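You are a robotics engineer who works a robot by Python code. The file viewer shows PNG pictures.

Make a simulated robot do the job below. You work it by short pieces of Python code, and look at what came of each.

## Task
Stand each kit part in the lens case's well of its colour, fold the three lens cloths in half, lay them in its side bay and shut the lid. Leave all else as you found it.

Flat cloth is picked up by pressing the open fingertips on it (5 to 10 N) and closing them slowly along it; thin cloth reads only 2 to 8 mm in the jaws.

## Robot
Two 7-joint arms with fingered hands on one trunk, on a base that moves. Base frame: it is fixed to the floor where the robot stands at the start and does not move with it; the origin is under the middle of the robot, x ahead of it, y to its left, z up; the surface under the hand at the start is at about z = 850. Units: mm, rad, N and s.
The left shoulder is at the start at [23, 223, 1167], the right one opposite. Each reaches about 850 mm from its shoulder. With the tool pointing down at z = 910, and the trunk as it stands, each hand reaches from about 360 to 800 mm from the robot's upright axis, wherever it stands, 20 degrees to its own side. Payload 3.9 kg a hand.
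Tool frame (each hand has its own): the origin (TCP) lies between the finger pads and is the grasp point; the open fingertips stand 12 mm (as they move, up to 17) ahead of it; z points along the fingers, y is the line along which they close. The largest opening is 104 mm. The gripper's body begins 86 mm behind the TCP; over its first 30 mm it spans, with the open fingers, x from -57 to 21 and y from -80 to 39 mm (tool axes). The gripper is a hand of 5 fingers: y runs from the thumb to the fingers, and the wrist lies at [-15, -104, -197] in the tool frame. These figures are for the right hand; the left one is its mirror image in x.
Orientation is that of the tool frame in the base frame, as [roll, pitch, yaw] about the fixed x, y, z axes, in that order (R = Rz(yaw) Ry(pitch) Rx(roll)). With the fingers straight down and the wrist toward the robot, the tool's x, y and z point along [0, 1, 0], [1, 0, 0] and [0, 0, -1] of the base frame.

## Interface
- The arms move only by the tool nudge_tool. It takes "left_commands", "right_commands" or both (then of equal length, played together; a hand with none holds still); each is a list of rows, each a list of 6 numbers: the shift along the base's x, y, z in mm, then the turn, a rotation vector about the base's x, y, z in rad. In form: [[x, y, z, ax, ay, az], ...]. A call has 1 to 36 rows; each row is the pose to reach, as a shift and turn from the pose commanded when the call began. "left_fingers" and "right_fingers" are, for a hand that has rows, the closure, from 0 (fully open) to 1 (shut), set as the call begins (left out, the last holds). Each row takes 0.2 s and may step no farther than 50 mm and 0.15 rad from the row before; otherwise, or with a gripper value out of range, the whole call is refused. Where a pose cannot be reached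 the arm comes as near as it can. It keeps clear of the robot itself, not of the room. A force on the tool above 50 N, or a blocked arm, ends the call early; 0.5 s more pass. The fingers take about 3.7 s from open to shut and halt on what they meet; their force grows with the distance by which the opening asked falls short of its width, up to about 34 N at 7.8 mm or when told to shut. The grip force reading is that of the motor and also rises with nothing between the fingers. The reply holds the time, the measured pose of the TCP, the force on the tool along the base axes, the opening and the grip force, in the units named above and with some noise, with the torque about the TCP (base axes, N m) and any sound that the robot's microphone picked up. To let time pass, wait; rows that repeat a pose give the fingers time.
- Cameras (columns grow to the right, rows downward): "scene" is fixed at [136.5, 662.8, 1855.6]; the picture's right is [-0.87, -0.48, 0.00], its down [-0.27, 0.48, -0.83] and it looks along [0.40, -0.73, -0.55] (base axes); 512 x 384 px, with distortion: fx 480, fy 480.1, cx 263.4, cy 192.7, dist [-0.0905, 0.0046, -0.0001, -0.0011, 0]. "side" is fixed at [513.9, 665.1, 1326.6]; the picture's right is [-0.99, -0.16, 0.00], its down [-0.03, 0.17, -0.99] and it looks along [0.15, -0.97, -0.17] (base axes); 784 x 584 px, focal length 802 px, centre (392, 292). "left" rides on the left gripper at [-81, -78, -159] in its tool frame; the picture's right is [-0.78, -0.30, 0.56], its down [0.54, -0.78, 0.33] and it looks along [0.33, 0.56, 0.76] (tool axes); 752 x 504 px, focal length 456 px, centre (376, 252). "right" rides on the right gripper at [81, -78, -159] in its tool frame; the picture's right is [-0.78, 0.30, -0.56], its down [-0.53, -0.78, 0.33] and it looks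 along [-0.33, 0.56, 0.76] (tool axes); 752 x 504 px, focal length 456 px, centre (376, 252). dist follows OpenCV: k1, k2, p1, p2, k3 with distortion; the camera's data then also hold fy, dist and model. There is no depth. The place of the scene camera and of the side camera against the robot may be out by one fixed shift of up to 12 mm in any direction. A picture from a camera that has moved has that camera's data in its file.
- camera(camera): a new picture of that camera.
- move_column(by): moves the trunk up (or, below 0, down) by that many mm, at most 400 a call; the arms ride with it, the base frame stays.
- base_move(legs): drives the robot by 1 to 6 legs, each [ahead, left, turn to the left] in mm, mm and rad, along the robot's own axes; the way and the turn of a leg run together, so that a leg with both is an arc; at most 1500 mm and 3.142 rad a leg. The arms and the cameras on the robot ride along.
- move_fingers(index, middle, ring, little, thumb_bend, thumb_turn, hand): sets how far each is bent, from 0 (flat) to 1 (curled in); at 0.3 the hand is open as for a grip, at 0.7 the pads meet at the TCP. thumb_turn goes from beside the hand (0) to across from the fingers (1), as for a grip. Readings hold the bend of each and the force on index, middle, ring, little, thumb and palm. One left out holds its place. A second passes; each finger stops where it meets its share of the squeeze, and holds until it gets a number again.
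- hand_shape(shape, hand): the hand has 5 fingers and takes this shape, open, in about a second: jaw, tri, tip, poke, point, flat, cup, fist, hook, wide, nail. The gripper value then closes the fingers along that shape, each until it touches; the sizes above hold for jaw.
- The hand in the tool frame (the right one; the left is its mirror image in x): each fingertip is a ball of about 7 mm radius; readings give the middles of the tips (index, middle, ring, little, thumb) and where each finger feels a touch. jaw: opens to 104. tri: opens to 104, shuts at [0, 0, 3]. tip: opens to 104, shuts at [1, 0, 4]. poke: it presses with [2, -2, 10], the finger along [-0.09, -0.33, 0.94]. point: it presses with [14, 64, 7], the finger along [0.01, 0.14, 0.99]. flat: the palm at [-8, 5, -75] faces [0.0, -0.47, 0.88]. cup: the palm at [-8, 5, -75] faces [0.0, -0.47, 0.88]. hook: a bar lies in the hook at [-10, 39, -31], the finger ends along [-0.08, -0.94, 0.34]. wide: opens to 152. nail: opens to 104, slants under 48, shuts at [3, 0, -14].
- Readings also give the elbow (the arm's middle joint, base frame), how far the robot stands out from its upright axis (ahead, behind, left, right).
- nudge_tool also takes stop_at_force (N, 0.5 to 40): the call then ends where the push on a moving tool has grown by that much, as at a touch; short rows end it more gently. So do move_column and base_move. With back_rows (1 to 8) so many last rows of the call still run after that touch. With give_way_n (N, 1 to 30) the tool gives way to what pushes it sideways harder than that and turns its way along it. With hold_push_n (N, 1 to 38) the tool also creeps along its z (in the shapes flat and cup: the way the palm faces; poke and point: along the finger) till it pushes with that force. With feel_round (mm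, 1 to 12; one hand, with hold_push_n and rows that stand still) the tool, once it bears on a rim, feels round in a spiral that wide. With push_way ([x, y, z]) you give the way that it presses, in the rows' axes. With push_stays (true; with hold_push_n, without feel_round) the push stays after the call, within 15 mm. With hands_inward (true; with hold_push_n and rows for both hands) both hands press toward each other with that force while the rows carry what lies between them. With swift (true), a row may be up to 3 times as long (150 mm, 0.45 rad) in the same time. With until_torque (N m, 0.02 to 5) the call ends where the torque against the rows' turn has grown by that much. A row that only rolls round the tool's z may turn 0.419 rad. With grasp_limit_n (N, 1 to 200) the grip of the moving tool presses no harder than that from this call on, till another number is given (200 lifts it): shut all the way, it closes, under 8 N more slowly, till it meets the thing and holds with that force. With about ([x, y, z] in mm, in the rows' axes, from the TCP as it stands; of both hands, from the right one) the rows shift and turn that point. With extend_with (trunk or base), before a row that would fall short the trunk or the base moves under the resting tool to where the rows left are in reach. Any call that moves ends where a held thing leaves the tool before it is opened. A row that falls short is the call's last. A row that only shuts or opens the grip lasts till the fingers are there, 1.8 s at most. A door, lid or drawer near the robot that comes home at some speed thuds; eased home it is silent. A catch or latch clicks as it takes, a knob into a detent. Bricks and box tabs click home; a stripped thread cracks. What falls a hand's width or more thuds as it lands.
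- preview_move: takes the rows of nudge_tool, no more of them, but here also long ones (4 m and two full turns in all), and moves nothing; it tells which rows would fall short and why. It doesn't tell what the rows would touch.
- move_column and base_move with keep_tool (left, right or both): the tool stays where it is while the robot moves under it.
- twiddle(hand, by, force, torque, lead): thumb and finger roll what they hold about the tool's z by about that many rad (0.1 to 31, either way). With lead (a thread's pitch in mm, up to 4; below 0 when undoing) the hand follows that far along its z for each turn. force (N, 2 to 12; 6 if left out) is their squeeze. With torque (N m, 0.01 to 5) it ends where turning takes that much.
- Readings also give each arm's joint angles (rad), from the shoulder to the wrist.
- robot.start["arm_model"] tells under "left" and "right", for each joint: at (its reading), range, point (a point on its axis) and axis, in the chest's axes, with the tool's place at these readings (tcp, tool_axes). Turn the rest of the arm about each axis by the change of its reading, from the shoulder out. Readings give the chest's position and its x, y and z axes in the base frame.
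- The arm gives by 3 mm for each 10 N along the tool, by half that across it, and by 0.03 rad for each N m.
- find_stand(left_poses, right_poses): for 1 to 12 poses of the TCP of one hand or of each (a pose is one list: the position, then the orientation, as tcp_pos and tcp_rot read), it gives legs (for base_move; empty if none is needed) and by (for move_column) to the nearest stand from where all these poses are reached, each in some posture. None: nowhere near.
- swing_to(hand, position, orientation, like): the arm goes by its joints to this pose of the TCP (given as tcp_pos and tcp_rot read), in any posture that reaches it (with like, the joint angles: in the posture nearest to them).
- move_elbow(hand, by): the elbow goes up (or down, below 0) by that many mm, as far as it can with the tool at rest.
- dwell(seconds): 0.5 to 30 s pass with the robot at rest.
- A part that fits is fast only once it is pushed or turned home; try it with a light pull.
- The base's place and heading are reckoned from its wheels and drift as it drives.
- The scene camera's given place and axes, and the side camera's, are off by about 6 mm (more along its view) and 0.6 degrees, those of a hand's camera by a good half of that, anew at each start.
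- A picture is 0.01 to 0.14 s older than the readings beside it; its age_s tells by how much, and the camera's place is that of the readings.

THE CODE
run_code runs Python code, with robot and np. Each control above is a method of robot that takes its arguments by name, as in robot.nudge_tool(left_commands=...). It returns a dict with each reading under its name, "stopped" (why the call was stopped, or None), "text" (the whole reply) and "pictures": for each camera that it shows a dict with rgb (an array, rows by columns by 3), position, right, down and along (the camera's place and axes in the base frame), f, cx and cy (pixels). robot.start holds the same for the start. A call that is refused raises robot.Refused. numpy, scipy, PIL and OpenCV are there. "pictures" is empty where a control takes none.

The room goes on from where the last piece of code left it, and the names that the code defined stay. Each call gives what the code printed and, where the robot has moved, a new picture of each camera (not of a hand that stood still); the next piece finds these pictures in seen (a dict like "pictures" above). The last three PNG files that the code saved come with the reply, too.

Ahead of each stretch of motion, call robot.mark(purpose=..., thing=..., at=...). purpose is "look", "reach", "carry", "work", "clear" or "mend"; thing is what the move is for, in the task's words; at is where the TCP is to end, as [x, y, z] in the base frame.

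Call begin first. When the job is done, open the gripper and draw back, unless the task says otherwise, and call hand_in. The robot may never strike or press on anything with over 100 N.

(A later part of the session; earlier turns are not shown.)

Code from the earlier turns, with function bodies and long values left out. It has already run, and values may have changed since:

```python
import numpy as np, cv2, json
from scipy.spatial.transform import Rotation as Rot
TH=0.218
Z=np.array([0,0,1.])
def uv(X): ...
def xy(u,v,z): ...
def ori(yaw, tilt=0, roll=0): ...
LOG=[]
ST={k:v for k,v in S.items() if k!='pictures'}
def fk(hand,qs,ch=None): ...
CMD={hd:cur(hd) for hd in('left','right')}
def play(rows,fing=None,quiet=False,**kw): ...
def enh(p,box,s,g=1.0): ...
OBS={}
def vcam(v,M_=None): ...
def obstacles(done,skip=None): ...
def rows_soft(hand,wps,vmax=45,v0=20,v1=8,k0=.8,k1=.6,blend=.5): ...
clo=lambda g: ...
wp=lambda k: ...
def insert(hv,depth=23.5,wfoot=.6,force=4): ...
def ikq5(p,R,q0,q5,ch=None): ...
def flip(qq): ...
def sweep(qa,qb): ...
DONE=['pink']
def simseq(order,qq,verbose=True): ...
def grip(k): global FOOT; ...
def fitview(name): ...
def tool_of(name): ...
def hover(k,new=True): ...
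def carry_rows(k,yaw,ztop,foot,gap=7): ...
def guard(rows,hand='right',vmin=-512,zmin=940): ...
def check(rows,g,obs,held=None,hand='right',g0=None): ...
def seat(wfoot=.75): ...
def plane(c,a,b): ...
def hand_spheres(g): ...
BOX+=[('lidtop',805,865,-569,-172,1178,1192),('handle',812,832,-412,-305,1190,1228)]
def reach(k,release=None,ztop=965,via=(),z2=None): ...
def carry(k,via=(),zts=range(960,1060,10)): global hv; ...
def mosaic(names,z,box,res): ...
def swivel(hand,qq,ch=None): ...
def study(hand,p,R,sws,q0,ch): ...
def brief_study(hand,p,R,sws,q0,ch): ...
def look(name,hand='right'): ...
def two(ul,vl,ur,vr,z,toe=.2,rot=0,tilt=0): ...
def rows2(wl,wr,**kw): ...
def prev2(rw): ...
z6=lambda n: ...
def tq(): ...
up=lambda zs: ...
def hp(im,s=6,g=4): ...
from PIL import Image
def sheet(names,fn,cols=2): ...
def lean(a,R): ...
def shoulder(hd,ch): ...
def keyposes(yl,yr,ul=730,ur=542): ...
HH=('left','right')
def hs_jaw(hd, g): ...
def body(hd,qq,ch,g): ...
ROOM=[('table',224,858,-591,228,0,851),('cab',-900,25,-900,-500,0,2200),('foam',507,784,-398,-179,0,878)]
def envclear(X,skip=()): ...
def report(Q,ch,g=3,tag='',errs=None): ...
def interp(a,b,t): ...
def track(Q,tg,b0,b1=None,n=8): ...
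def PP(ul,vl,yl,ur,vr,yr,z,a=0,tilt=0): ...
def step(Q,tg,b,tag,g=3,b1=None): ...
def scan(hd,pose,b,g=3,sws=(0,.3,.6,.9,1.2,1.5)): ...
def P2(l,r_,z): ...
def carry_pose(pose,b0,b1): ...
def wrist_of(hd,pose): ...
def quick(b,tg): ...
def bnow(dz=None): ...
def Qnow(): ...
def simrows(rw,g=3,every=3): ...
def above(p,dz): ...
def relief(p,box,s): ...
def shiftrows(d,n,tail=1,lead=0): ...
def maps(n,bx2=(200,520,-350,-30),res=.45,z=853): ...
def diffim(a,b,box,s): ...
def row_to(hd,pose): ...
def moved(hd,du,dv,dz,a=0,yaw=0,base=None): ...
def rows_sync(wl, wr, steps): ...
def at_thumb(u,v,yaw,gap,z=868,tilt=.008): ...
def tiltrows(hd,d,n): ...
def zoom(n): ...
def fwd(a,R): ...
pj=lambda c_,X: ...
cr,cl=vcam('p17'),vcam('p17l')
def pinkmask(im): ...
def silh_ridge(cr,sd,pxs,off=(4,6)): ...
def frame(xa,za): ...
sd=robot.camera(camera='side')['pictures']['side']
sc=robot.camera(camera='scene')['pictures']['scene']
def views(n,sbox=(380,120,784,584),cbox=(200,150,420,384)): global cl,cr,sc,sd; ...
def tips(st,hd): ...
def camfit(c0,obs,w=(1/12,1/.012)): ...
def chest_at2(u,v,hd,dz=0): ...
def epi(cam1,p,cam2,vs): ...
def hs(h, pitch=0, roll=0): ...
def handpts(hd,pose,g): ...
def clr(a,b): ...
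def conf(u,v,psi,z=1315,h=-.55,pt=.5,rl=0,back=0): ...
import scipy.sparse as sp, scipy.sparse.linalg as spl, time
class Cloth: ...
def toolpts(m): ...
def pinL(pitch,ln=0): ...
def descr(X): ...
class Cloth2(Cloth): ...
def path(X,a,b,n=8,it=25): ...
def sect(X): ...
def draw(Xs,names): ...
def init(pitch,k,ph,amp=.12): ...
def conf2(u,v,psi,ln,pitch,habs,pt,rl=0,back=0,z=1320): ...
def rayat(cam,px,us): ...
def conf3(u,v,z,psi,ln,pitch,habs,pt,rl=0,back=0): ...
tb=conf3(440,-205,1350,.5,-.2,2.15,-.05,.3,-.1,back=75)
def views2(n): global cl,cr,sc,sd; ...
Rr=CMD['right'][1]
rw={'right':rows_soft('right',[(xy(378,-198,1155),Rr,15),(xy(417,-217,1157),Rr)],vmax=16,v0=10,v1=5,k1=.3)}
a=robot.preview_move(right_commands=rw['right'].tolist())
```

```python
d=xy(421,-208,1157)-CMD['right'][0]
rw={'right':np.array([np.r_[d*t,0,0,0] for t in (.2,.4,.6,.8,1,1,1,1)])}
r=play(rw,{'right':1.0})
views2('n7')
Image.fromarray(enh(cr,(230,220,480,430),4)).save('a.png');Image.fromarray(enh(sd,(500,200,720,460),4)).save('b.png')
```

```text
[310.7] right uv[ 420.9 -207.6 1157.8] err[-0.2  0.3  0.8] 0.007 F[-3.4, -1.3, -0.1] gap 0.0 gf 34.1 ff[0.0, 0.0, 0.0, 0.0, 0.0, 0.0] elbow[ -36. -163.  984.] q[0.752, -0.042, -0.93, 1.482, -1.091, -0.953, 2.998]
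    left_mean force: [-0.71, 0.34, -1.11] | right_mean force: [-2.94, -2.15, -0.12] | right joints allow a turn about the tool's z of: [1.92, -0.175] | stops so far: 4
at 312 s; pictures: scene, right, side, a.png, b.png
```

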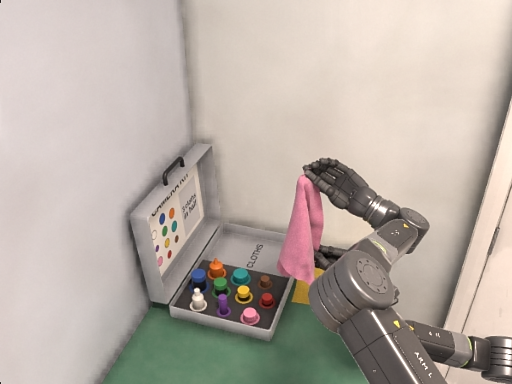

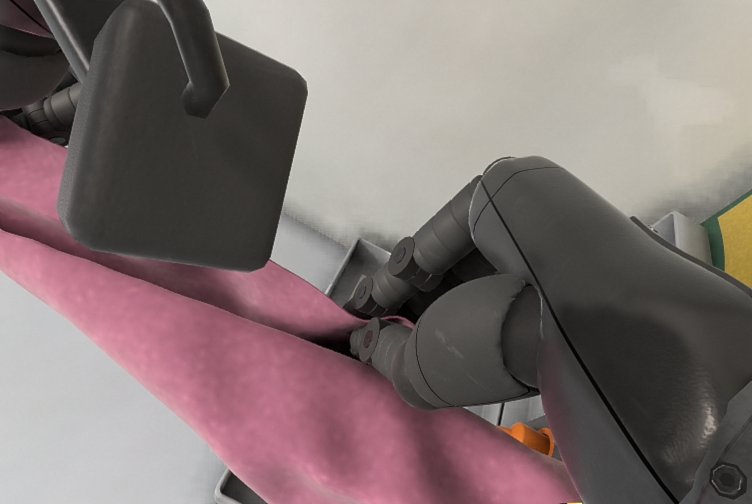

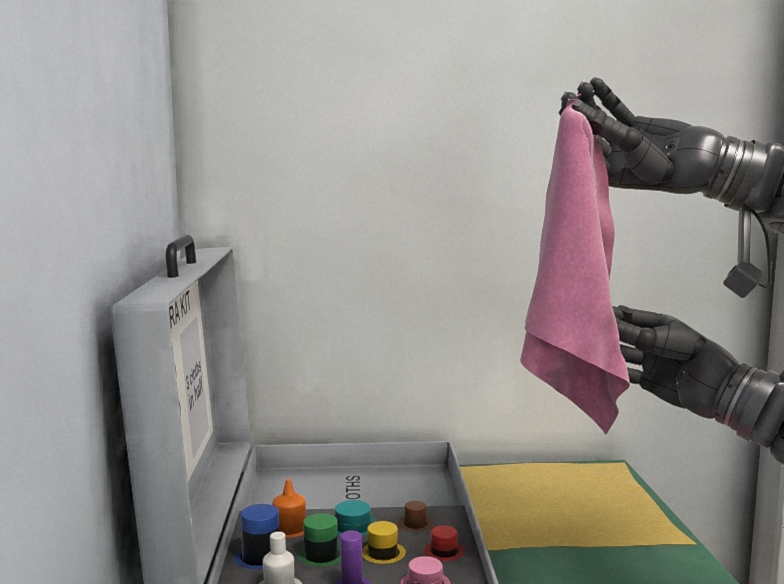

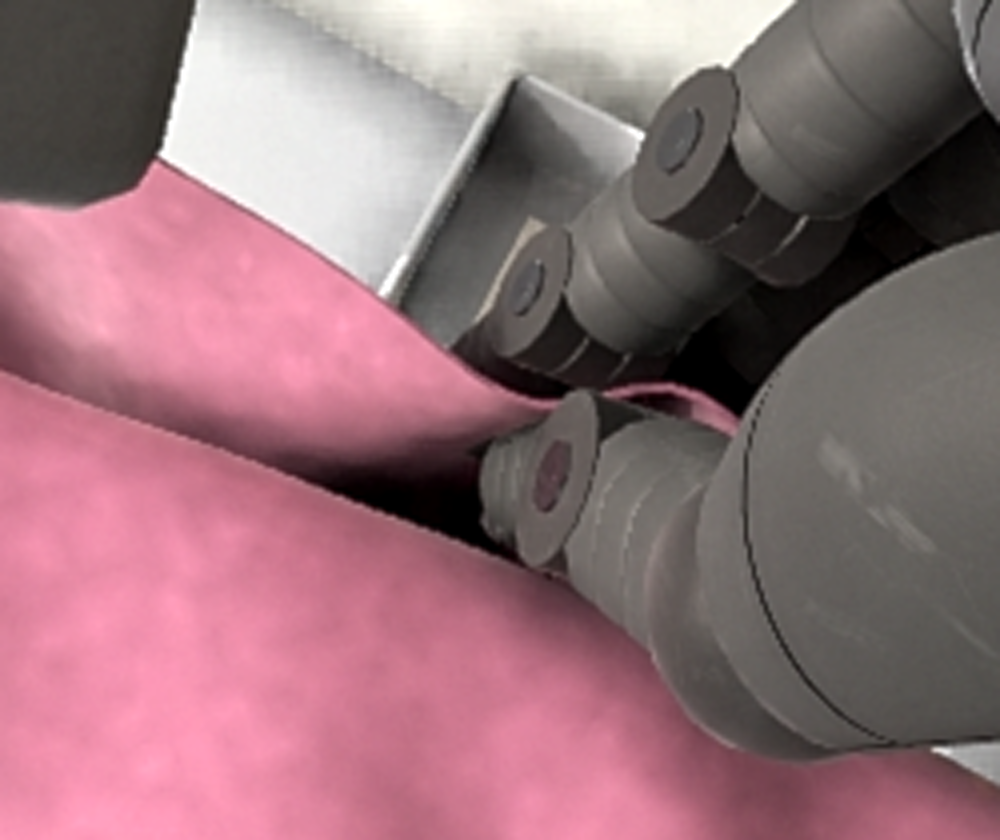

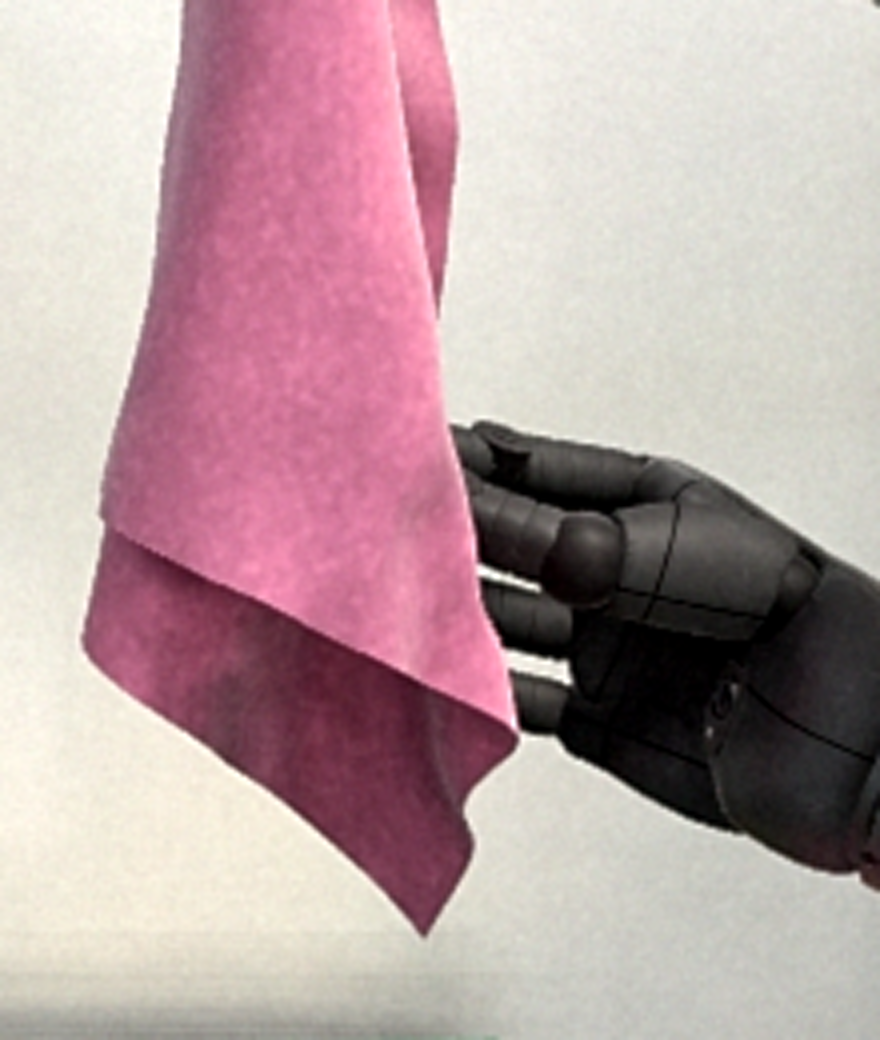

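```python
seenb=[]
for L in LOG:
    if 'robot x, y, heading' in L:
        x,y,a=L['robot x, y, heading'];b=(round(uv([x,y,0])[0]),round(uv([x,y,0])[1]),round(a-TH,2),round(L['chest position'][2]/20)*20)
        if not seenb or np.abs(np.array(b[:2])-seenb[-1][:2]).max()>3 or abs(b[2]-seenb[-1][2])>.03 or abs(b[3]-seenb[-1][3])>30:
            seenb.append(b);c=np.array(L['chest position'])-[x,y,0];print(L['clock'],b,'chest fwd %.0f z %.0f'%(c[0]*np.cos(a)+c[1]*np.sin(a),c[2]),[ (k,v) for k,v in L.items() if 'stands' in k],L.get('stopped'))
print(BOX,ROOM);print([(k,uv([x,y,0])[:2].round().tolist(),r_,zt) for k,x,y,r_,zt in obstacles(DONE)])
print([l for l in r['text'].split('\n') if 'stands' in l or 'trunk' in l])
```

```text
3.0 (12, -1, -0.16, 1160) chest fwd -16 z 1168 [('stands out', [620.0, 380.0, 410.0, 510.0])] stopped in leg 1: the robot was blocked (the scanner: something stands in an arm's way); the commanded pose is now the measured one
11.9 (21, 3, -0.13, 1160) chest fwd -20 z 1168 [('stands out', [490.0, 380.0, 370.0, 520.0])] stopped in leg 1: the robot was blocked (no touch is felt); the commanded pose is now the measured one
15.6 (23, 39, -0.14, 1160) chest fwd -22 z 1168 [('stands out', [490.0, 380.0, 370.0, 520.0])] stopped in leg 1: the robot was blocked (the scanner: something stands in the base's way); the commanded pose is now the measured one
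20.8 (-87, 43, 0.41, 1160) chest fwd -21 z 1168 [('stands out', [600.0, 380.0, 370.0, 490.0])] None
30.0 (64, -43, 0.04, 1160) chest fwd -14 z 1168 [('stands out', [490.0, 380.0, 370.0, 420.0])] None
160.8 (-66, 36, -0.01, 1160) chest fwd -15 z 1167 [('stands out', [590.0, 380.0, 600.0, 450.0])] None
162.0 (-66, 36, -0.01, 1220) chest fwd -24 z 1217 [('stands out', [590.0, 350.0, 600.0, 440.0])] None
195.1 (-81, 149, -0.75, 1220) chest fwd -20 z 1217 [('stands out', [660.0, 350.0, 480.0, 440.0])] None
[('near', 503, 507, -569, -175, 0, 897), ('left', 503, 787, -179, -175, 0, 897), ('far', 782, 790, -569, -175, 0, 897), ('right', 503, 787, -569, -565, 0, 897), ('rwall', 0, 999, -700, -598, 0, 2000), ('wall', 872, 999, -700, 700, 0, 2000), ('lidlow', 786, 845, -569, -173, 0, 905), ('lidleft', 784.55, 839.55, -178, -172, 900, 930), ('lidright', 784.55, 839.55, -569, -563, 900, 930), ('lidback', 830.55, 839.55, -569, -173, 900, 930), ('lidleft', 787.25, 842.25, -178, -172, 930, 960), ('lidright', 787.25, 842.25, -569, -563, 930, 960), ('lidback', 833.25, 842.25, -569, -173, 930, 960), ('lidleft', 789.95, 844.95, -178, -172, 960, 990), ('lidright', 789.95, 844.95, -569, -563, 960, 990), ('lidback', 835.95, 844.95, -569, -173, 960, 990), ('lidleft', 792.65, 847.65, -178, -172, 990, 1020), ('lidright', 792.65, 847.65, -569, -563, 990, 1020), ('lidback', 838.65, 847.65, -569, -173, 990, 1020), ('lidleft', 795.35, 850.35, -178, -172, 1020, 1050), ('lidright', 795.35, 850.35, -569, -563, 1020, 1050), ('lidback', 841.35, 850.35, -569, -173, 1020, 1050), ('lidleft', 798.05, 853.05, -178, -172, 1050, 1080), ('lidright', 798.05, 853.05, -569, -563, 1050, 1080), ('lidback', 844.05, 853.05, -569, -173, 1050, 1080), ('lidleft', 800.75, 855.75, -178, -172, 1080, 1110), ('lidright', 800.75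, 855.75, -569, -563, 1080, 1110), ('lidback', 846.75, 855.75, -569, -173, 1080, 1110), ('lidleft', 803.45, 858.45, -178, -172, 1110, 1140), ('lidright', 803.45, 858.45, -569, -563, 1110, 1140), ('lidback', 849.45, 858.45, -569, -173, 1110, 1140), ('lidleft', 806.15, 861.15, -178, -172, 1140, 1170), ('lidright', 806.15, 861.15, -569, -563, 1140, 1170), ('lidback', 852.15, 861.15, -569, -173, 1140, 1170), ('lidleft', 808.85, 863.85, -178, -172, 1170, 1200), ('lidright', 808.85, 863.85, -569, -563, 1170, 1200), ('lidback', 854.85, 863.85, -569, -173, 1170, 1200), ('lidtop', 805, 865, -569, -172, 1178, 1192), ('handle', 812, 832, -412, -305, 1190, 1228)] [('table', 224, 858, -591, 228, 0, 851), ('cab', -900, 25, -900, -500, 0, 2200), ('foam', 507, 784, -398, -179, 0, 878)]
[('pink', [568.0, -218.0], np.float64(17.330633993199836), np.float64(898.1363050626632)), ('teal', [644.0, -351.0], np.float64(21.07975427840999), np.float64(898.5164862384455)), ('brown', [569.0, -352.0], np.float64(12.576816081444235), np.float64(900.5514388259855)), ('red', [542.0, -285.0], np.float64(14.09568316164357), np.float64(900.3876245700826)), ('yellow', [610.0, -284.0], np.float64(16.092175997854998), np.float64(906.3747990743501)), ('green', [677.0, -284.0], np.float64(17.82303634300254), np.float64(916.869376302343)), ('blue', [745.0, -283.0], np.float64(19.903844585605786), np.float64(928.0614730867835)), ('white', [718.0, -216.0], np.float64(15.399138584804827), np.float64(911.3679355394073)), ('white', [718.0, -216.0], 7.5, np.float64(934.6849335914419)), ('purple', [643.0, -217.0], np.float64(10.553862645125339), np.float64(933.0495503069551)), ('orange', [719.0, -350.0], np.float64(19.206331642349785), np.float64(913.4012422096476)), ('orange', [719.0, -350.0], 7.5, np.float64(937.3683283181512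))]
['trunk travel left (down, up): [-332.0, 60.0]', 'stands out: [650.0, 350.0, 310.0, 290.0]']
at 312 s; pictures: none, as the robot has not moved
```

```python
from scipy.optimize import minimize
def envd(X,skip=()):
    Xu=uv(X[:,:3]);rad=X[:,3];best=1e9
    for k,x,y,r_,zt in OBS:
        dr=np.hypot(X[:,0]-x,X[:,1]-y)-r_;dz=X[:,2]-zt;best=min(best,(np.hypot(np.maximum(dr,0),np.maximum(dz,0))+np.minimum(np.maximum(dr,dz),0)-rad).min())
    e=np.maximum(BLO[:,None]-Xu[None],Xu[None]-BHI[:,None]);d=np.linalg.norm(np.maximum(e,0),axis=2)+np.minimum(e.max(2),0)-rad
    return min(best,d.min())
OBS=obstacles(DONE);BB=BOX+ROOM;BLO=np.array([[b[1],b[3],b[5]] for b in BB],float);BHI=np.array([[b[2],b[4],b[6]] for b in BB],float)
def HP(u,v,z,yaw,f,ln): return (xy(u,v,z),lean(ln,fwd(f,ori(TH-np.pi/2+yaw))))
def wristc(hd):
    p,R,pts=fk(hd,Qnow()[hd],None);return R.T@(pts[5]-p),np.linalg.norm(pts[1]-pts[3]),np.linalg.norm(pts[3]-pts[5]),pts[1]
WC={hd:wristc(hd) for hd in HH};print(WC)
def shoulder(hd,b): return fk(hd,Qnow()[hd],chest_at2(*b))[2][1]
for b in((55,-110,-.77,0),(60,-150,-.77,0),(60,-150,-.95,0),(60,-150,-1.1,0)):
    print(b,{hd:uv(shoulder(hd,b)).round().tolist() for hd in HH})
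    for (v,z) in((-420,1091),(-545,966),(-455,905)):
        o=[]
        for hd,u,pars in(('left',750,((0,.78,.2),(0,.5,.2),(0,.5,.5),(.4,.5,.3))),('right',540,((0,.1,.2),(.3,.1,.2)))):
            for pr_ in pars:
                p,R=HP(u,v,z,*pr_);o.append(f"{hd[0]}{pr_} d{np.linalg.norm(p+R@WC[hd][0]-shoulder(hd,b)):.0f}")
        print('  ',v,z,' '.join(o))
```

```text
{'left': (array([  14.876, -104.406, -197.278]), np.float64(328.24857457804706), np.float64(303.06568223235536), array([  18.132,  308.466, 1217.098])), 'right': (array([ -15.025, -104.366, -197.214]), np.float64(328.1861351743212), np.float64(303.1119306146724), array([-209.659,  -75.083, 1217.626]))}
(55, -110, -0.77, 0) {'left': [228.0, 34.0, 1167.0], 'right': [-82.0, -286.0, 1167.0]}
   -420 1091 l(0, 0.78, 0.2) d511 l(0, 0.5, 0.2) d547 l(0, 0.5, 0.5) d520 l(0.4, 0.5, 0.3) d510 r(0, 0.1, 0.2) d595 r(0.3, 0.1, 0.2) d565
   -545 966 l(0, 0.78, 0.2) d600 l(0, 0.5, 0.2) d624 l(0, 0.5, 0.5) d602 l(0.4, 0.5, 0.3) d598 r(0, 0.1, 0.2) d600 r(0.3, 0.1, 0.2) d573
   -455 905 l(0, 0.78, 0.2) d548 l(0, 0.5, 0.2) d573 l(0, 0.5, 0.5) d560 l(0.4, 0.5, 0.3) d548 r(0, 0.1, 0.2) d596 r(0.3, 0.1, 0.2) d567
(60, -150, -0.77, 0) {'left': [233.0, -6.0, 1167.0], 'right': [-77.0, -326.0, 1167.0]}
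   -420 1091 l(0, 0.78, 0.2) d482 l(0, 0.5, 0.2) d521 l(0, 0.5, 0.5) d496 l(0.4, 0.5, 0.3) d483 r(0, 0.1, 0.2) d592 r(0.3, 0.1, 0.2) d562
   -545 966 l(0, 0.78, 0.2) d567 l(0, 0.5, 0.2) d593 l(0, 0.5, 0.5) d573 l(0.4, 0.5, 0.3) d566 r(0, 0.1, 0.2) d589 r(0.3, 0.1, 0.2) d560
   -455 905 l(0, 0.78, 0.2) d519 l(0, 0.5, 0.2) d545 l(0, 0.5, 0.5) d535 l(0.4, 0.5, 0.3) d520 r(0, 0.1, 0.2) d590 r(0.3, 0.1, 0.2) d560
(60, -150, -0.95, 0) {'left': [256.0, -40.0, 1167.0], 'right': [-107.0, -299.0, 1167.0]}
   -420 1091 l(0, 0.78, 0.2) d445 l(0, 0.5, 0.2) d485 l(0, 0.5, 0.5) d460 l(0.4, 0.5, 0.3) d446 r(0, 0.1, 0.2) d619 r(0.3, 0.1, 0.2) d589
   -545 966 l(0, 0.78, 0.2) d527 l(0, 0.5, 0.2) d554 l(0, 0.5, 0.5) d534 l(0.4, 0.5, 0.3) d526 r(0, 0.1, 0.2) d622 r(0.3, 0.1, 0.2) d594
   -455 905 l(0, 0.78, 0.2) d482 l(0, 0.5, 0.2) d508 l(0, 0.5, 0.5) d500 l(0.4, 0.5, 0.3) d483 r(0, 0.1, 0.2) d619 r(0.3, 0.1, 0.2) d590
(60, -150, -1.1, 0) {'left': [271.0, -70.0, 1167.0], 'right': [-127.0, -272.0, 1167.0]}
   -420 1091 l(0, 0.78, 0.2) d416 l(0, 0.5, 0.2) d458 l(0, 0.5, 0.5) d434 l(0.4, 0.5, 0.3) d418 r(0, 0.1, 0.2) d639 r(0.3, 0.1, 0.2) d610
   -545 966 l(0, 0.78, 0.2) d496 l(0, 0.5, 0.2) d523 l(0, 0.5, 0.5) d505 l(0.4, 0.5, 0.3) d495 r(0, 0.1, 0.2) d647 r(0.3, 0.1, 0.2) d620
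   -455 905 l(0, 0.78, 0.2) d453 l(0, 0.5, 0.2) d480 l(0, 0.5, 0.5) d474 l(0.4, 0.5, 0.3) d455 r(0, 0.1, 0.2) d640 r(0.3, 0.1, 0.2) d612
at 312 s; pictures: none, as the robot has not moved
```

```python
keys=((-420,1091),(-545,966),(-455,903))
def ev(pl_,pr_,uL=750,uR=540,ks=keys):
    o=[]
    for (v,z) in ks:
        g=3 if z>930 else 24
        a=handpts('left',HP(uL,v,z,*pl_),g);b=handpts('right',HP(uR,v,z,*pr_),g)
        o.append(f"L {envclear(a):>14} R {envclear(b):>12} self {clr(a,b)[0]:3.0f}")
    print(pl_,pr_,' | '.join(o))
for pl_ in((0,.78,0),(0,.78,.25),(0,.55,.25),(0,.4,.25),(.35,.55,.25),(-.3,.55,.25)):
    for pr_ in((.25,.1,.25),(.5,0,.25),(.0,.2,.25)): ev(pl_,pr_)
```

```text
(0, 0.78, 0) (0.25, 0.1, 0.25) L    50lidtop#13 R  143rwall#14 self -32 | L      13rwall#3 R   18rwall#14 self -32 | L     16lidlow#8 R      8near#8 self -32
(0, 0.78, 0) (0.5, 0, 0.25) L    50lidtop#13 R  137rwall#14 self -17 | L      13rwall#3 R   12rwall#14 self -17 | L     16lidlow#8 R     15near#8 self -17
(0, 0.78, 0) (0.0, 0.2, 0.25) L    50lidtop#13 R   148rwall#6 self -47 | L      13rwall#3 R    23rwall#6 self -47 | L     16lidlow#8 R      1near#8 self -47
(0, 0.78, 0.25) (0.25, 0.1, 0.25) L    48lidtop#13 R  143rwall#14 self -42 | L   17lidright#8 R   18rwall#14 self -42 | L      9brown#36 R      8near#8 self -42
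(0, 0.78, 0.25) (0.5, 0, 0.25) L    48lidtop#13 R  137rwall#14 self -34 | L   17lidright#8 R   12rwall#14 self -34 | L      9brown#36 R     15near#8 self -34
(0, 0.78, 0.25) (0.0, 0.2, 0.25) L    48lidtop#13 R   148rwall#6 self -38 | L   17lidright#8 R    23rwall#6 self -38 | L      9brown#36 R      1near#8 self -38
(0, 0.55, 0.25) (0.25, 0.1, 0.25) L    39lidtop#14 R  143rwall#14 self -11 | L   13lidright#8 R   18rwall#14 self -11 | L     13lidlow#8 R      8near#8 self -11
(0, 0.55, 0.25) (0.5, 0, 0.25) L    39lidtop#14 R  137rwall#14 self   0 | L   13lidright#8 R   12rwall#14 self   0 | L     13lidlow#8 R     15near#8 self   0
(0, 0.55, 0.25) (0.0, 0.2, 0.25) L    39lidtop#14 R   148rwall#6 self -13 | L   13lidright#8 R    23rwall#6 self -13 | L     13lidlow#8 R      1near#8 self -13
(0, 0.4, 0.25) (0.25, 0.1, 0.25) L    30lidtop#14 R  143rwall#14 self  -3 | L  10lidright#13 R   18rwall#14 self  -3 | L      9lidlow#8 R      8near#8 self  -3
(0, 0.4, 0.25) (0.5, 0, 0.25) L    30lidtop#14 R  137rwall#14 self   2 | L  10lidright#13 R   12rwall#14 self   2 | L      9lidlow#8 R     15near#8 self   2
(0, 0.4, 0.25) (0.0, 0.2, 0.25) L    30lidtop#14 R   148rwall#6 self   0 | L  10lidright#13 R    23rwall#6 self   0 | L      9lidlow#8 R      1near#8 self   0
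(0.35, 0.55, 0.25) (0.25, 0.1, 0.25) L    33lidtop#14 R  143rwall#14 self -39 | L   20lidright#8 R   18rwall#14 self -39 | L     11lidlow#8 R      8near#8 self -39
(0.35, 0.55, 0.25) (0.5, 0, 0.25) L    33lidtop#14 R  137rwall#14 self -30 | L   20lidright#8 R   12rwall#14 self -30 | L     11lidlow#8 R     15near#8 self -30
(0.35, 0.55, 0.25) (0.0, 0.2, 0.25) L    33lidtop#14 R   148rwall#6 self -37 | L   20lidright#8 R    23rwall#6 self -37 | L     11lidlow#8 R      1near#8 self -37
(-0.3, 0.55, 0.25) (0.25, 0.1, 0.25) L    47lidtop#13 R  143rwall#14 self   5 | L  10lidright#12 R   18rwall#14 self   5 | L     16lidlow#8 R      8near#8 self   5
(-0.3, 0.55, 0.25) (0.5, 0, 0.25) L    47lidtop#13 R  137rwall#14 self   6 | L  10lidright#12 R   12rwall#14 self   6 | L     16lidlow#8 R     15near#8 self   6
(-0.3, 0.55, 0.25) (0.0, 0.2, 0.25) L    47lidtop#13 R   148rwall#6 self  11 | L  10lidright#12 R    23rwall#6 self  11 | L     16lidlow#8 R      1near#8 self  11
at 312 s; pictures: none, as the robot has not moved
```

```python
from scipy.optimize import differential_evolution as DE
BST=(55,-130,-.78,0);SH={hd:shoulder(hd,BST) for hd in HH}
HS={(hd,g):hs_jaw(hd,g) for hd in HH for g in(3,24)}
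def hp2(hd,pose,g): s_=HS[hd,g];return np.c_[pose[0]+s_[:,:3]@pose[1].T,s_[:,3]]
def cost(x,ks,uL=750,uR=540,show=False):
    c=0
    for (v,z) in ks:
        g=3 if z>930 else 24;PLk,PRk=HP(uL,v,z,*x[:3]),HP(uR,v,z,*x[3:])
        a=hp2('left',PLk,g);b=hp2('right',PRk,g);d=[envd(a),envd(b),clr(a,b)[0]]
        rr=[np.linalg.norm(P[0]+P[1]@WC[hd][0]-SH[hd]) for hd,P in(('left',PLk),('right',PRk))]
        c+=sum(max(0,t-q)**2 for q,t in zip(d,(12,12,20)))/20+sum(max(0,q-605)**2 for q in rr)/100
        if show: print('   ',v,z,np.round(d),np.round(rr))
    return c+4*(x[0]**2+x[3]**2)+3*((x[1]-.78)**2+(x[4]-.4)**2)+1.5*((x[2]-.3)**2+(x[5]-.3)**2)
bnds=[(-.7,.7),(.1,1.0),(-.3,.9),(-.6,.9),(-.4,.5),(-.3,.9)]
for seed in(0,1):
    s=DE(cost,bnds,args=(keys,),seed=seed,maxiter=25,popsize=10,tol=1e-3,polish=True);print(s.x.round(2),round(s.fun,2));cost(s.x,keys,show=True)
```

```text
[-0.03  0.7   0.19  0.24  0.28  0.57] 0.48
    -420 1091 [ 46. 153.  20.] [509. 536.]
    -545 966 [15. 28. 20.] [591. 546.]
    -455 903 [16. 11. 20.] [541. 558.]
[-0.04  0.7   0.19  0.24  0.26  0.58] 0.48
    -420 1091 [ 46. 154.  20.] [510. 539.]
    -545 966 [15. 29. 20.] [592. 548.]
    -455 903 [16. 11. 20.] [541. 561.]
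at 312 s; pictures: none, as the robot has not moved
```

```python
OL,OR=(-.03,.70,.19),(.24,.28,.57)
def barpath(tl,tr,N,bulge=0,Lmid=None):
    pl,Rl=CMD['left'];pr,Rr=CMD['right'];d0,d1=pl-pr,tl[0]-tr[0];l0,l1=np.linalg.norm(d0),np.linalg.norm(d1)
    ax=np.cross(d0,d1);an=np.arctan2(np.linalg.norm(ax),d0@d1);ax/=np.linalg.norm(ax)+1e-12;rw={'left':[],'right':[]}
    for k in range(1,N+1):
        t=k/N;t=t*t*(3-2*t)*.6+t*.4;Rb=Rot.from_rotvec(ax*an*t);Rb1=Rot.from_rotvec(ax*an)
        d=Rb.apply(d0/l0)*(l0+(l1-l0)*t**2);c=pr+(tr[0]-pr)*t+Z*bulge*np.sin(np.pi*t)
        for hd,p,R0_,R1_ in(('left',c+d,Rl,tl[1]),('right',c,Rr,tr[1])):
            rel=(Rb1.inv()*Rot.from_matrix(R1_@R0_.T)).as_rotvec()
            rw[hd].append(row_to(hd,(p,(Rb*Rot.from_rotvec(rel*t)).as_matrix()@R0_)))
    rw={k:np.array(v) for k,v in rw.items()}
    for hd in rw:
        d=np.diff(np.vstack([np.zeros(6),rw[hd]]),axis=0);print(hd,'max step',np.linalg.norm(d[:,:3],axis=1).max().round(),np.linalg.norm(d[:,3:],axis=1).max().round(3))
    return rw
rw=barpath(HP(606,-150,1215,*OL),HP(406,-150,1215,*OR),18,bulge=15)
simrows(rw,3,2)
```

```text
left max step 18.0 0.114
right max step 7.0 0.124
row2 self 16 (36,36)
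      l [ 2.07  0.14 -1.98  1.44  0.3  -1.62 -0.26] sw2.12 el [ 319.  118. 1361.] hand 324rwall#15 arm 336table#8 err 0
      r [ 0.77 -0.05 -0.92  1.54 -0.96 -1.01  2.8 ] sw0.57 el [ -31. -164.  988.] hand 233near#12 arm 169table#1 err 0
row4 self 17 (36,36)
      l [ 2.08  0.23 -1.91  1.46  0.38 -1.5  -0.26] sw2.04 el [ 334.  142. 1364.] hand 333rwall#15 arm 336table#8 err 0
      r [ 0.81 -0.07 -0.92  1.6  -0.81 -1.15  2.52] sw0.58 el [ -18. -164.  999.] hand 248near#12 arm 189table#2 err 0
row6 self 13 (38,36)
      l [ 2.07  0.33 -1.82  1.44  0.49 -1.36 -0.28] sw1.93 el [ 350.  169. 1361.] hand 316lidtop#0 arm 336table#8 err 0
      r [ 0.88 -0.12 -0.91  1.63 -0.68 -1.33  2.24] sw0.59 el [   3. -162. 1018.] hand 266near#12 arm 202table#4 err 0
row8 self 4 (38,36)
      l [ 2.05  0.43 -1.74  1.41  0.63 -1.22 -0.31] sw1.82 el [ 366.  194. 1352.] hand 285lidleft#0 arm 336table#8 err 0
      r [ 0.98 -0.19 -0.9   1.6  -0.6  -1.52  1.99] sw0.62 el [  28. -157. 1046.] hand 286near#12 arm 202table#4 err 0
row10 self -4 (38,36)
      l [ 2.01  0.51 -1.66  1.36  0.79 -1.1  -0.34] sw1.70 el [ 379.  215. 1337.] hand 253lidleft#0 arm 336table#8 err 0
      r [ 1.09 -0.25 -0.9   1.53 -0.53 -1.69  1.76] sw0.67 el [  50. -149. 1078.] hand 303near#8 arm 211table#4 err 0
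row12 self -10 (38,36)
      l [ 1.95  0.57 -1.6   1.31  0.94 -1.01 -0.36] sw1.61 el [ 389.  232. 1319.] hand 225lidleft#4 arm 336table#8 err 0
      r [ 1.19 -0.31 -0.91  1.43 -0.48 -1.8   1.57] sw0.73 el [  68. -141. 1109.] hand 312near#16 arm 227table#4 err 0
row14 self -15 (38,36)
      l [ 1.89  0.63 -1.54  1.28  1.07 -0.94 -0.36] sw1.54 el [ 397.  245. 1301.] hand 201lidtop#4 arm 334table#7 err 0
      r [ 1.27 -0.36 -0.93  1.33 -0.44 -1.88  1.41] sw0.78 el [  80. -131. 1136.] hand 315near#16 arm 244table#4 err 0
row16 self -17 (38,36)
      l [ 1.84  0.67 -1.51  1.26  1.16 -0.89 -0.35] sw1.50 el [ 403.  255. 1285.] hand 184lidtop#8 arm 330table#7 err 0
      r [ 1.33 -0.4  -0.95  1.24 -0.4  -1.92  1.28] sw0.83 el [  87. -122. 1155.] hand 317near#16 arm 258table#4 err 0
row18 self -18 (38,36)
      l [ 1.8   0.69 -1.48  1.26  1.22 -0.87 -0.34] sw1.48 el [ 406.  262. 1275.] hand 176lidtop#8 arm 328table#7 err 0
      r [ 1.41 -0.4  -1.01  1.18 -0.3  -1.95  1.25] sw0.94 el [  90. -123. 1175.] hand 319near#16 arm 276table#4 err 0
every row is in reach
left fingertips at the last pose, as now bent (base frame): [[621.0, -17.0, 1208.0], [640.0, -18.0, 1218.0], [645.0, -8.0, 1233.0], [648.0, -6.0, 1252.0], [630.0, -16.0, 1220.0]]
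right fingertips at the last pose, as now bent (base frame): [[438.0, -59.0, 1215.0], [421.0, -68.0, 1211.0], [406.0, -73.0, 1213.0], [389.0, -78.0, 1222.0], [427.0, -58.0, 1213.0]]
at 312 s; pictures: scene, side
```

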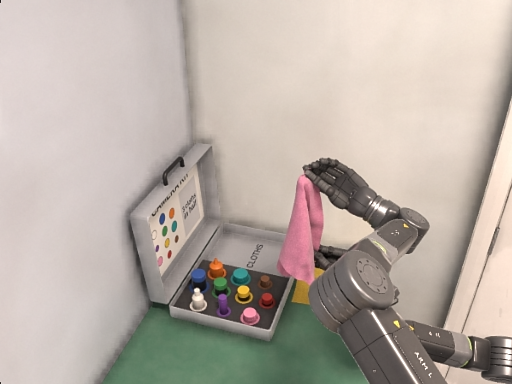

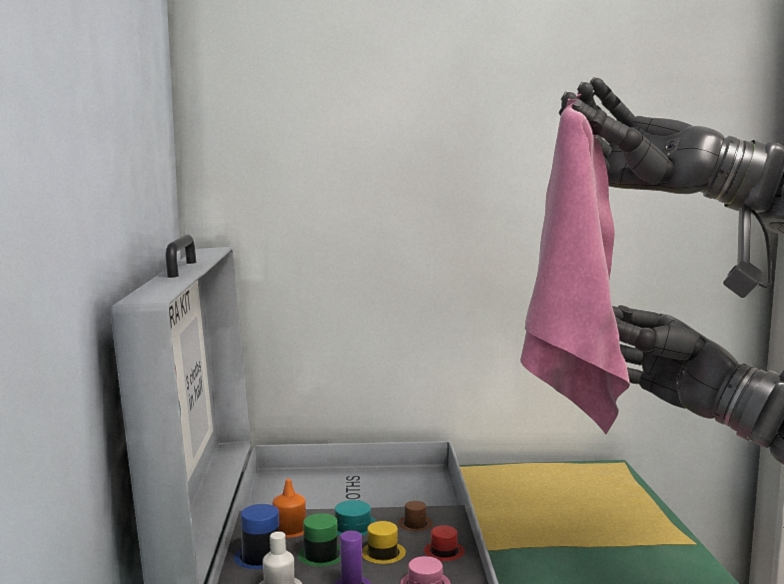

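```python
FL={}
for hd in HH:
    q=Qnow()[hd].copy();q[5]=0;p,R,pts=fk(hd,q,None);d=pts[5]-pts[3];FL[hd]=R.T@d/np.linalg.norm(d)
print(FL)
def elbow(hd,S,W,sw):
    d=W-S;D=np.linalg.norm(d);n=d/D;D=min(D,630.);a=(328.2**2-303.1**2+D*D)/(2*D);r_=np.sqrt(328.2**2-a*a)
    e1=-Z+n*n[2];e1/=np.linalg.norm(e1);e2=np.cross(n,e1)*(1 if hd=='left' else -1)
    return S+n*a+r_*(np.cos(sw)*e1+np.sin(sw)*e2)
for hd in HH:
    p,R,pts=fk(hd,Qnow()[hd],None);print(pts[3].round(),elbow(hd,pts[1],pts[5],swivel(hd,Qnow()[hd],None)).round())
```

```text
{'left': array([-0.001,  0.548,  0.837]), 'right': array([-0.062,  0.618,  0.784])}
[ 279.  167. 1357.] [ 279.  168. 1357.]
[   2. -166.  984.] [   2. -166.  984.]
at 312 s; pictures: none, as the robot has not moved
```

```python
FA=np.array([0,.58,.815])
def armpts(hd,pose,S,sw,g):
    W=pose[0]+pose[1]@WC[hd][0];E=elbow(hd,S,W,sw)
    A=np.array([np.r_[W+(E-W)*t,48+14*t] for t in(.2,.4,.6,.8)]+[np.r_[E,75]]+[np.r_[E+(S-E)*t,62] for t in(.33,.66)])
    f=(W-E)/np.linalg.norm(W-E);return np.vstack([hp2(hd,pose,g),A]),np.arccos(np.clip(f@(pose[1]@FA),-1,1)),np.linalg.norm(W-S),E
def cost2(x,ks,SH,Vr,uL=750,uR=540,show=False):
    c=0
    for (v,z) in ks:
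        g=3 if z>930 else 24;PLk,PRk=HP(uL,v,z,*x[:3]),HP(uR,v,z,*x[3:6])
        a,q6l,dl,El=armpts('left',PLk,SH['left'],x[6],g);b,q6r,dr,Er=armpts('right',PRk,SH['right'],x[7],g);d=[envd(a),envd(b),clr(a,b)[0]]
        q2r=np.arcsin(-(Er-SH['right'])@Vr/328.2)
        c+=sum(max(0,t-q)**2 for q,t in zip(d,(12,12,18)))/20+sum(max(0,q-608)**2 for q in (dl,dr))/100+100*(max(0,q6l-1.8)**2+max(0,q6r-1.8)**2+max(0,-.25-q2r)**2)
        if show: print('   ',v,z,np.round(d),clr(a,b)[1:],np.round([dl,dr]),'q6',np.round([q6l,q6r],2),'q2r %.2f'%q2r,uv(El).round(),uv(Er).round())
    return c+4*(x[0]**2+x[3]**2)+3*((x[1]-.78)**2+(x[4]-.4)**2)+1.5*((x[2]-.3)**2+(x[5]-.3)**2)
keys4=((-420,1190),)+keys
for b in((55,-130,-.78,50),(55,-130,-.95,50)):
    SH={hd:shoulder(hd,b) for hd in HH};Vr=chest_at2(*b)[1][:,1]
    for seed in(0,1):
        s=DE(cost2,bnds+[(.3,2.0),(.2,1.9)],args=(keys4,SH,Vr),seed=seed,maxiter=22,popsize=8,tol=1e-3,polish=True);print(b,s.x.round(2),round(s.fun,2));cost2(s.x,keys4,SH,Vr,show=True)
```

```text
(55, -130, -0.78, 50) [-0.07  0.62  0.42  0.34  0.33  0.38  1.09  1.67] 0.92
    -420 1190 [28. 59. 34.] (np.int64(35), np.int64(36)) [517. 529.] q6 [0.83 1.73] q2r -0.27 [ 550.    2. 1183.] [ 191. -455. 1284.]
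    -420 1091 [43. 57. 32.] (np.int64(38), np.int64(36)) [509. 520.] q6 [0.68 1.68] q2r -0.26 [ 539.   14. 1126.] [ 194. -461. 1233.]
    -545 966 [16. 16. 22.] (np.int64(38), np.int64(36)) [601. 543.] q6 [0.33 1.34] q2r -0.08 [ 499. -120. 1104.] [ 158. -507. 1165.]
    -455 903 [17. 10. 23.] (np.int64(38), np.int64(36)) [565. 553.] q6 [0.29 1.43] q2r -0.26 [ 504.  -28. 1053.] [ 186. -454. 1130.]
(55, -130, -0.78, 50) [-0.03  0.67  0.41  0.36  0.33  0.34  1.59  1.71] 0.76
    -420 1190 [29. 56. 24.] (np.int64(35), np.int64(36)) [509. 529.] q6 [0.55 1.7 ] q2r -0.25 [ 548.   27. 1266.] [ 187. -457. 1294.]
    -420 1091 [44. 55. 24.] (np.int64(35), np.int64(36)) [502. 519.] q6 [0.42 1.64] q2r -0.25 [ 552.   30. 1213.] [ 192. -464. 1243.]
    -545 966 [17. 13. 18.] (np.int64(38), np.int64(36)) [597. 542.] q6 [0.18 1.3 ] q2r -0.07 [ 514. -118. 1146.] [ 157. -510. 1174.]
    -455 903 [12. 10. 21.] (np.int64(38), np.int64(36)) [560. 551.] q6 [0.16 1.4 ] q2r -0.25 [ 532.  -29. 1113.] [ 186. -458. 1140.]
(55, -130, -0.95, 50) [0.05 0.71 0.25 0.45 0.48 0.28 1.51 1.56] 4.07
    -420 1190 [30. 45. 46.] (np.int64(35), np.int64(36)) [477. 522.] q6 [0.79 1.51] q2r -0.33 [ 571.   12. 1258.] [ 147. -461. 1263.]
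    -420 1091 [44. 42. 46.] (np.int64(35), np.int64(36)) [467. 514.] q6 [0.67 1.45] q2r -0.31 [ 573.   18. 1204.] [ 147. -467. 1210.]
    -545 966 [17. 10. 42.] (np.int64(38), np.int64(36)) [562. 551.] q6 [0.46 1.07] q2r -0.16 [ 549. -117. 1143.] [ 110. -498. 1145.]
    -455 903 [17.  6. 44.] (np.int64(38), np.int64(36)) [523. 553.] q6 [0.42 1.19] q2r -0.31 [ 555.  -32. 1108.] [ 136. -454. 1112.]
(55, -130, -0.95, 50) [-0.01  0.7   0.19  0.46  0.46  0.27  1.51  1.51] 4.19
    -420 1190 [30. 47. 47.] (np.int64(38), np.int64(36)) [490. 525.] q6 [0.85 1.52] q2r -0.33 [ 571.    2. 1265.] [ 150. -460. 1257.]
    -420 1091 [45. 42. 48.] (np.int64(38), np.int64(36)) [477. 516.] q6 [0.73 1.46] q2r -0.32 [ 574.    9. 1211.] [ 148. -466. 1205.]
    -545 966 [15.  9. 44.] (np.int64(38), np.int64(36)) [569. 552.] q6 [0.5  1.07] q2r -0.17 [ 547. -126. 1150.] [ 110. -496. 1141.]
    -455 903 [16.  6. 46.] (np.int64(38), np.int64(36)) [527. 554.] q6 [0.45 1.18] q2r -0.30 [ 557.  -39. 1114.] [ 134. -453. 1108.]
at 312 s; pictures: none, as the robot has not moved
```

```python
def cost3(x,ks,SH,Vr,show=False):
    c=cost2(x,ks,SH,Vr,show=show)
    for (v,z) in ks[1:3]:
        P=HP(540,v,z,*x[3:6]);E=elbow('right',SH['right'],P[0]+P[1]@WC['right'][0],x[7]);c+=max(0,-480-uv(E)[1])**2/200
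    return c
x0=np.array([-.03,.67,.41,.36,.33,.34,1.5,1.6])
for b in((55,-130,-.78,50),(55,-130,-.65,50),(50,-150,-.68,50),(55,-120,-.7,0),(65,-110,-.7,50)):
    SH={hd:shoulder(hd,b) for hd in HH};Vr=chest_at2(*b)[1][:,1]
    s=minimize(cost3,x0,args=(keys4,SH,Vr),method='Powell',options=dict(maxfev=1500,xtol=1e-2));print(b,s.x.round(2),round(s.fun,2));cost3(s.x,keys4,SH,Vr,show=True)
```

```text
(55, -130, -0.78, 50) [-0.01  0.72  0.33  0.41  0.36  0.28  1.58  0.94] 2.12
    -420 1190 [31. 74. 25.] (np.int64(35), np.int64(36)) [508. 520.] q6 [0.63 1.82] q2r -0.34 [ 548.   18. 1266.] [ 204. -437. 1171.]
    -420 1091 [45. 63. 25.] (np.int64(35), np.int64(36)) [500. 509.] q6 [0.52 1.73] q2r -0.28 [ 552.   22. 1214.] [ 185. -444. 1111.]
    -545 966 [17. 12. 18.] (np.int64(38), np.int64(36)) [596. 535.] q6 [0.27 1.32] q2r -0.06 [ 511. -125. 1148.] [ 127. -487. 1059.]
    -455 903 [12.  9. 21.] (np.int64(38), np.int64(36)) [557. 540.] q6 [0.26 1.39] q2r -0.18 [ 531.  -36. 1115.] [ 140. -442. 1032.]
(55, -130, -0.65, 50) [0.23 0.59 0.54 0.31 0.42 0.39 1.37 2.43] 3.03
    -420 1190 [25. 72. 31.] (np.int64(35), np.int64(36)) [520. 495.] q6 [0.51 1.42] q2r -0.20 [ 531.   30. 1210.] [ 178. -422. 1408.]
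    -420 1091 [38. 84. 31.] (np.int64(35), np.int64(36)) [518. 487.] q6 [0.38 1.4 ] q2r -0.25 [ 526.   35. 1158.] [ 208. -422. 1361.]
    -545 966 [21. 20. 17.] (np.int64(38), np.int64(36)) [619. 511.] q6 [0.   1.18] q2r -0.10 [ 467. -129. 1117.] [ 208. -484. 1279.]
    -455 903 [11.  9. 21.] (np.int64(38), np.int64(36)) [585. 525.] q6 [0.11 1.29] q2r -0.32 [ 490.  -31. 1074.] [ 243. -424. 1233.]
(50, -150, -0.68, 50) [0.01 0.65 0.4  0.42 0.29 0.25 1.43 2.46] 2.92
    -420 1190 [28. 61. 26.] (np.int64(35), np.int64(36)) [523. 523.] q6 [0.61 1.33] q2r -0.26 [ 531.   16. 1237.] [ 169. -424. 1413.]
    -420 1091 [43. 69. 26.] (np.int64(35), np.int64(36)) [516. 510.] q6 [0.47 1.27] q2r -0.30 [ 530.   22. 1184.] [ 196. -428. 1372.]
    -545 966 [17. 11. 18.] (np.int64(38), np.int64(36)) [608. 525.] q6 [0.19 1.03] q2r -0.16 [ 486. -130. 1132.] [ 200. -490. 1294.]
    -455 903 [14. 11. 20.] (np.int64(38), np.int64(36)) [573. 535.] q6 [0.13 1.13] q2r -0.36 [ 503.  -36. 1093.] [ 233. -434. 1252.]
(55, -120, -0.7, 0) [-0.02  0.66  0.35  0.41  0.3   0.27  1.42  2.44] 0.92
    -420 1190 [29. 74. 25.] (np.int64(35), np.int64(36)) [539. 524.] q6 [0.75 1.35] q2r -0.20 [ 541.    6. 1219.] [ 156. -411. 1381.]
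    -420 1091 [44. 77. 25.] (np.int64(35), np.int64(36)) [521. 502.] q6 [0.62 1.29] q2r -0.23 [ 546.   19. 1164.] [ 180. -420. 1346.]
    -545 966 [16. 13. 18.] (np.int64(38), np.int64(36)) [606. 513.] q6 [0.34 1.03] q2r -0.09 [ 500. -124. 1112.] [ 185. -482. 1275.]
    -455 903 [17. 11. 23.] (np.int64(38), np.int64(36)) [559. 513.] q6 [0.31 1.16] q2r -0.28 [ 526.  -24. 1070.] [ 224. -434. 1238.]
(65, -110, -0.7, 50) [0.25 0.61 0.51 0.38 0.33 0.31 1.2  2.36] 1.5
    -420 1190 [26. 78. 23.] (np.int64(35), np.int64(36)) [511. 504.] q6 [0.66 1.37] q2r -0.16 [ 547.   24. 1182.] [ 169. -419. 1406.]
    -420 1091 [39. 85. 23.] (np.int64(35), np.int64(36)) [509. 492.] q6 [0.52 1.33] q2r -0.20 [ 537.   33. 1128.] [ 196. -424. 1361.]
    -545 966 [22. 15. 18.] (np.int64(38), np.int64(36)) [614. 519.] q6 [0.13 1.07] q2r -0.07 [ 478. -120. 1105.] [ 194. -481. 1279.]
    -455 903 [12. 10. 21.] (np.int64(38), np.int64(36)) [577. 525.] q6 [0.18 1.2 ] q2r -0.26 [ 497.  -23. 1055.] [ 230. -429. 1238.]
at 312 s; pictures: none, as the robot has not moved
```

```python
OL,OR=(-.03,.66,.40),(.36,.32,.33)
rw=barpath(HP(600,-170,1215,*OL),HP(400,-170,1215,*OR),18,bulge=15)
simrows(rw,3,2)
```

```text
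left max step 17.0 0.124
right max step 6.0 0.119
row2 self 16 (36,36)
      l [ 2.07  0.15 -1.98  1.45  0.3  -1.61 -0.25] sw2.12 el [ 319.  119. 1361.] hand 323rwall#15 arm 336table#8 err 0
      r [ 0.77 -0.03 -0.92  1.54 -0.96 -1.    2.8 ] sw0.58 el [ -33. -168.  988.] hand 233near#12 arm 170table#1 err 0
row4 self 17 (36,36)
      l [ 2.08  0.25 -1.9   1.47  0.38 -1.48 -0.25] sw2.03 el [ 336.  145. 1363.] hand 332rwall#15 arm 336table#8 err 0
      r [ 0.82 -0.04 -0.92  1.62 -0.77 -1.11  2.53] sw0.60 el [ -25. -175.  999.] hand 248near#12 arm 193table#2 err 0
row6 self 18 (36,36)
      l [ 2.07  0.35 -1.81  1.46  0.49 -1.31 -0.26] sw1.92 el [ 354.  175. 1359.] hand 318lidtop#0 arm 336table#8 err 0
      r [ 0.9  -0.05 -0.92  1.67 -0.6  -1.27  2.25] sw0.64 el [  -9. -181. 1020.] hand 266near#12 arm 213table#4 err 0
row8 self 15 (38,36)
      l [ 2.04  0.45 -1.73  1.43  0.62 -1.15 -0.27] sw1.79 el [ 370.  202. 1348.] hand 288lidtop#0 arm 336table#8 err 0
      r [ 1.   -0.09 -0.91  1.67 -0.45 -1.46  1.99] sw0.67 el [  12. -185. 1048.] hand 286near#12 arm 214table#4 err 0
row10 self 13 (35,36)
      l [ 1.99  0.54 -1.65  1.38  0.77 -1.   -0.28] sw1.68 el [ 384.  224. 1331.] hand 257lidtop#0 arm 336table#8 err 0
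      r [ 1.11 -0.14 -0.9   1.63 -0.33 -1.62  1.77] sw0.72 el [  33. -185. 1080.] hand 302near#8 arm 224table#4 err 0
row12 self 11 (35,36)
      l [ 1.93  0.61 -1.58  1.34  0.92 -0.87 -0.28] sw1.59 el [ 394.  242. 1310.] hand 229lidtop#16 arm 336table#8 err 0
      r [ 1.21 -0.18 -0.89  1.55 -0.23 -1.75  1.58] sw0.76 el [  50. -181. 1113.] hand 314near#16 arm 239table#4 err 0
row14 self 11 (35,36)
      l [ 1.86  0.67 -1.53  1.32  1.03 -0.78 -0.25] sw1.53 el [ 402.  256. 1289.] hand 206lidtop#8 arm 331table#7 err 0
      r [ 1.3  -0.22 -0.89  1.46 -0.15 -1.84  1.42] sw0.81 el [  63. -174. 1142.] hand 317near#16 arm 253cab#4 err 0
row16 self 13 (35,36)
      l [ 1.79  0.71 -1.5   1.31  1.11 -0.71 -0.2 ] sw1.49 el [ 407.  267. 1271.] hand 188lidtop#8 arm 327table#7 err 0
      r [ 1.37 -0.26 -0.89  1.36 -0.09 -1.89  1.3 ] sw0.85 el [  72. -166. 1164.] hand 319near#16 arm 262cab#4 err 0
row18 self 14 (35,36)
      l [ 1.75  0.73 -1.48  1.32  1.15 -0.67 -0.16] sw1.48 el [ 409.  274. 1260.] hand 181lidtop#8 arm 324table#7 err 0
      r [ 1.42 -0.29 -0.9   1.3  -0.06 -1.92  1.22] sw0.87 el [  77. -160. 1178.] hand 321near#16 arm 268cab#4 err 0
every row is in reach
left fingertips at the last pose, as now bent (base frame): [[620.0, -39.0, 1209.0], [639.0, -38.0, 1219.0], [643.0, -25.0, 1231.0], [646.0, -19.0, 1249.0], [628.0, -36.0, 1220.0]]
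right fingertips at the last pose, as now bent (base frame): [[436.0, -79.0, 1215.0], [420.0, -89.0, 1209.0], [406.0, -96.0, 1211.0], [390.0, -104.0, 1220.0], [426.0, -79.0, 1214.0]]
at 312 s; pictures: scene, side
```

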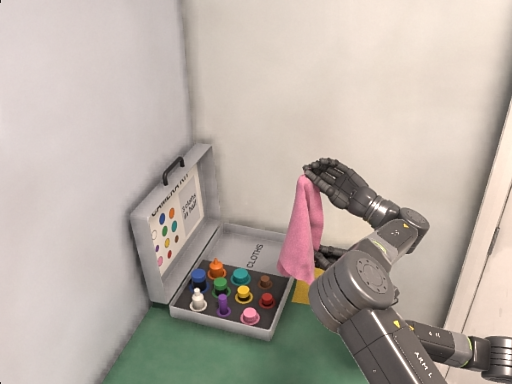

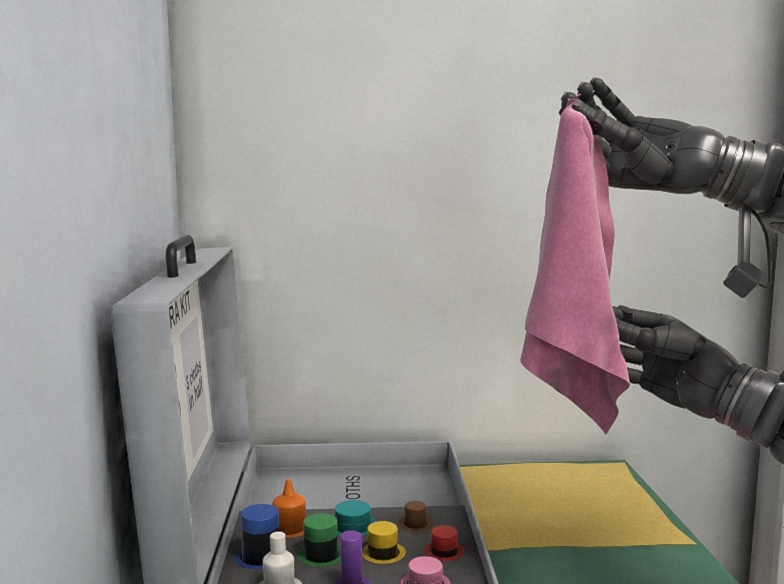

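```python
robot.mark(purpose='carry',thing='pink lens cloth',at=xy(400,-170,1215).tolist())
r=play(rw)
views('n8',sbox=(350,120,720,540),cbox=(180,130,400,384))
```

```text
[315.9] left uv[ 600.9 -168.1 1214.5] err[ 0.4  2.  -0.5] 0.007 F[-3.6, -0.6, -0.8] gap 0.0 gf 33.9 ff[0.1, 0.2, 0.0, 0.1, 0.0, 0.0] elbow[ 407.  275. 1259.] q[1.742, 0.742, -1.466, 1.323, 1.159, -0.667, -0.166]
[315.9] right uv[ 400.9 -169.2 1216. ] err[0.7 1.  1. ] 0.004 F[3.1, 0.0, 0.4] gap 0.0 gf 34.0 ff[0.0, 0.0, 0.1, 0.0, 0.0, 0.1] elbow[  44. -201. 1297.] q[1.827, -0.113, -1.442, 1.3, 0.674, -1.777, 1.691]
    left joints allow a turn about the tool's z of: [1.222, -1.047] | right joints allow a turn about the tool's z of: [0.698, -2.618] | stops so far: 4
at 317 s; pictures: scene, right, left, side, h.png, c.png, d.png
```

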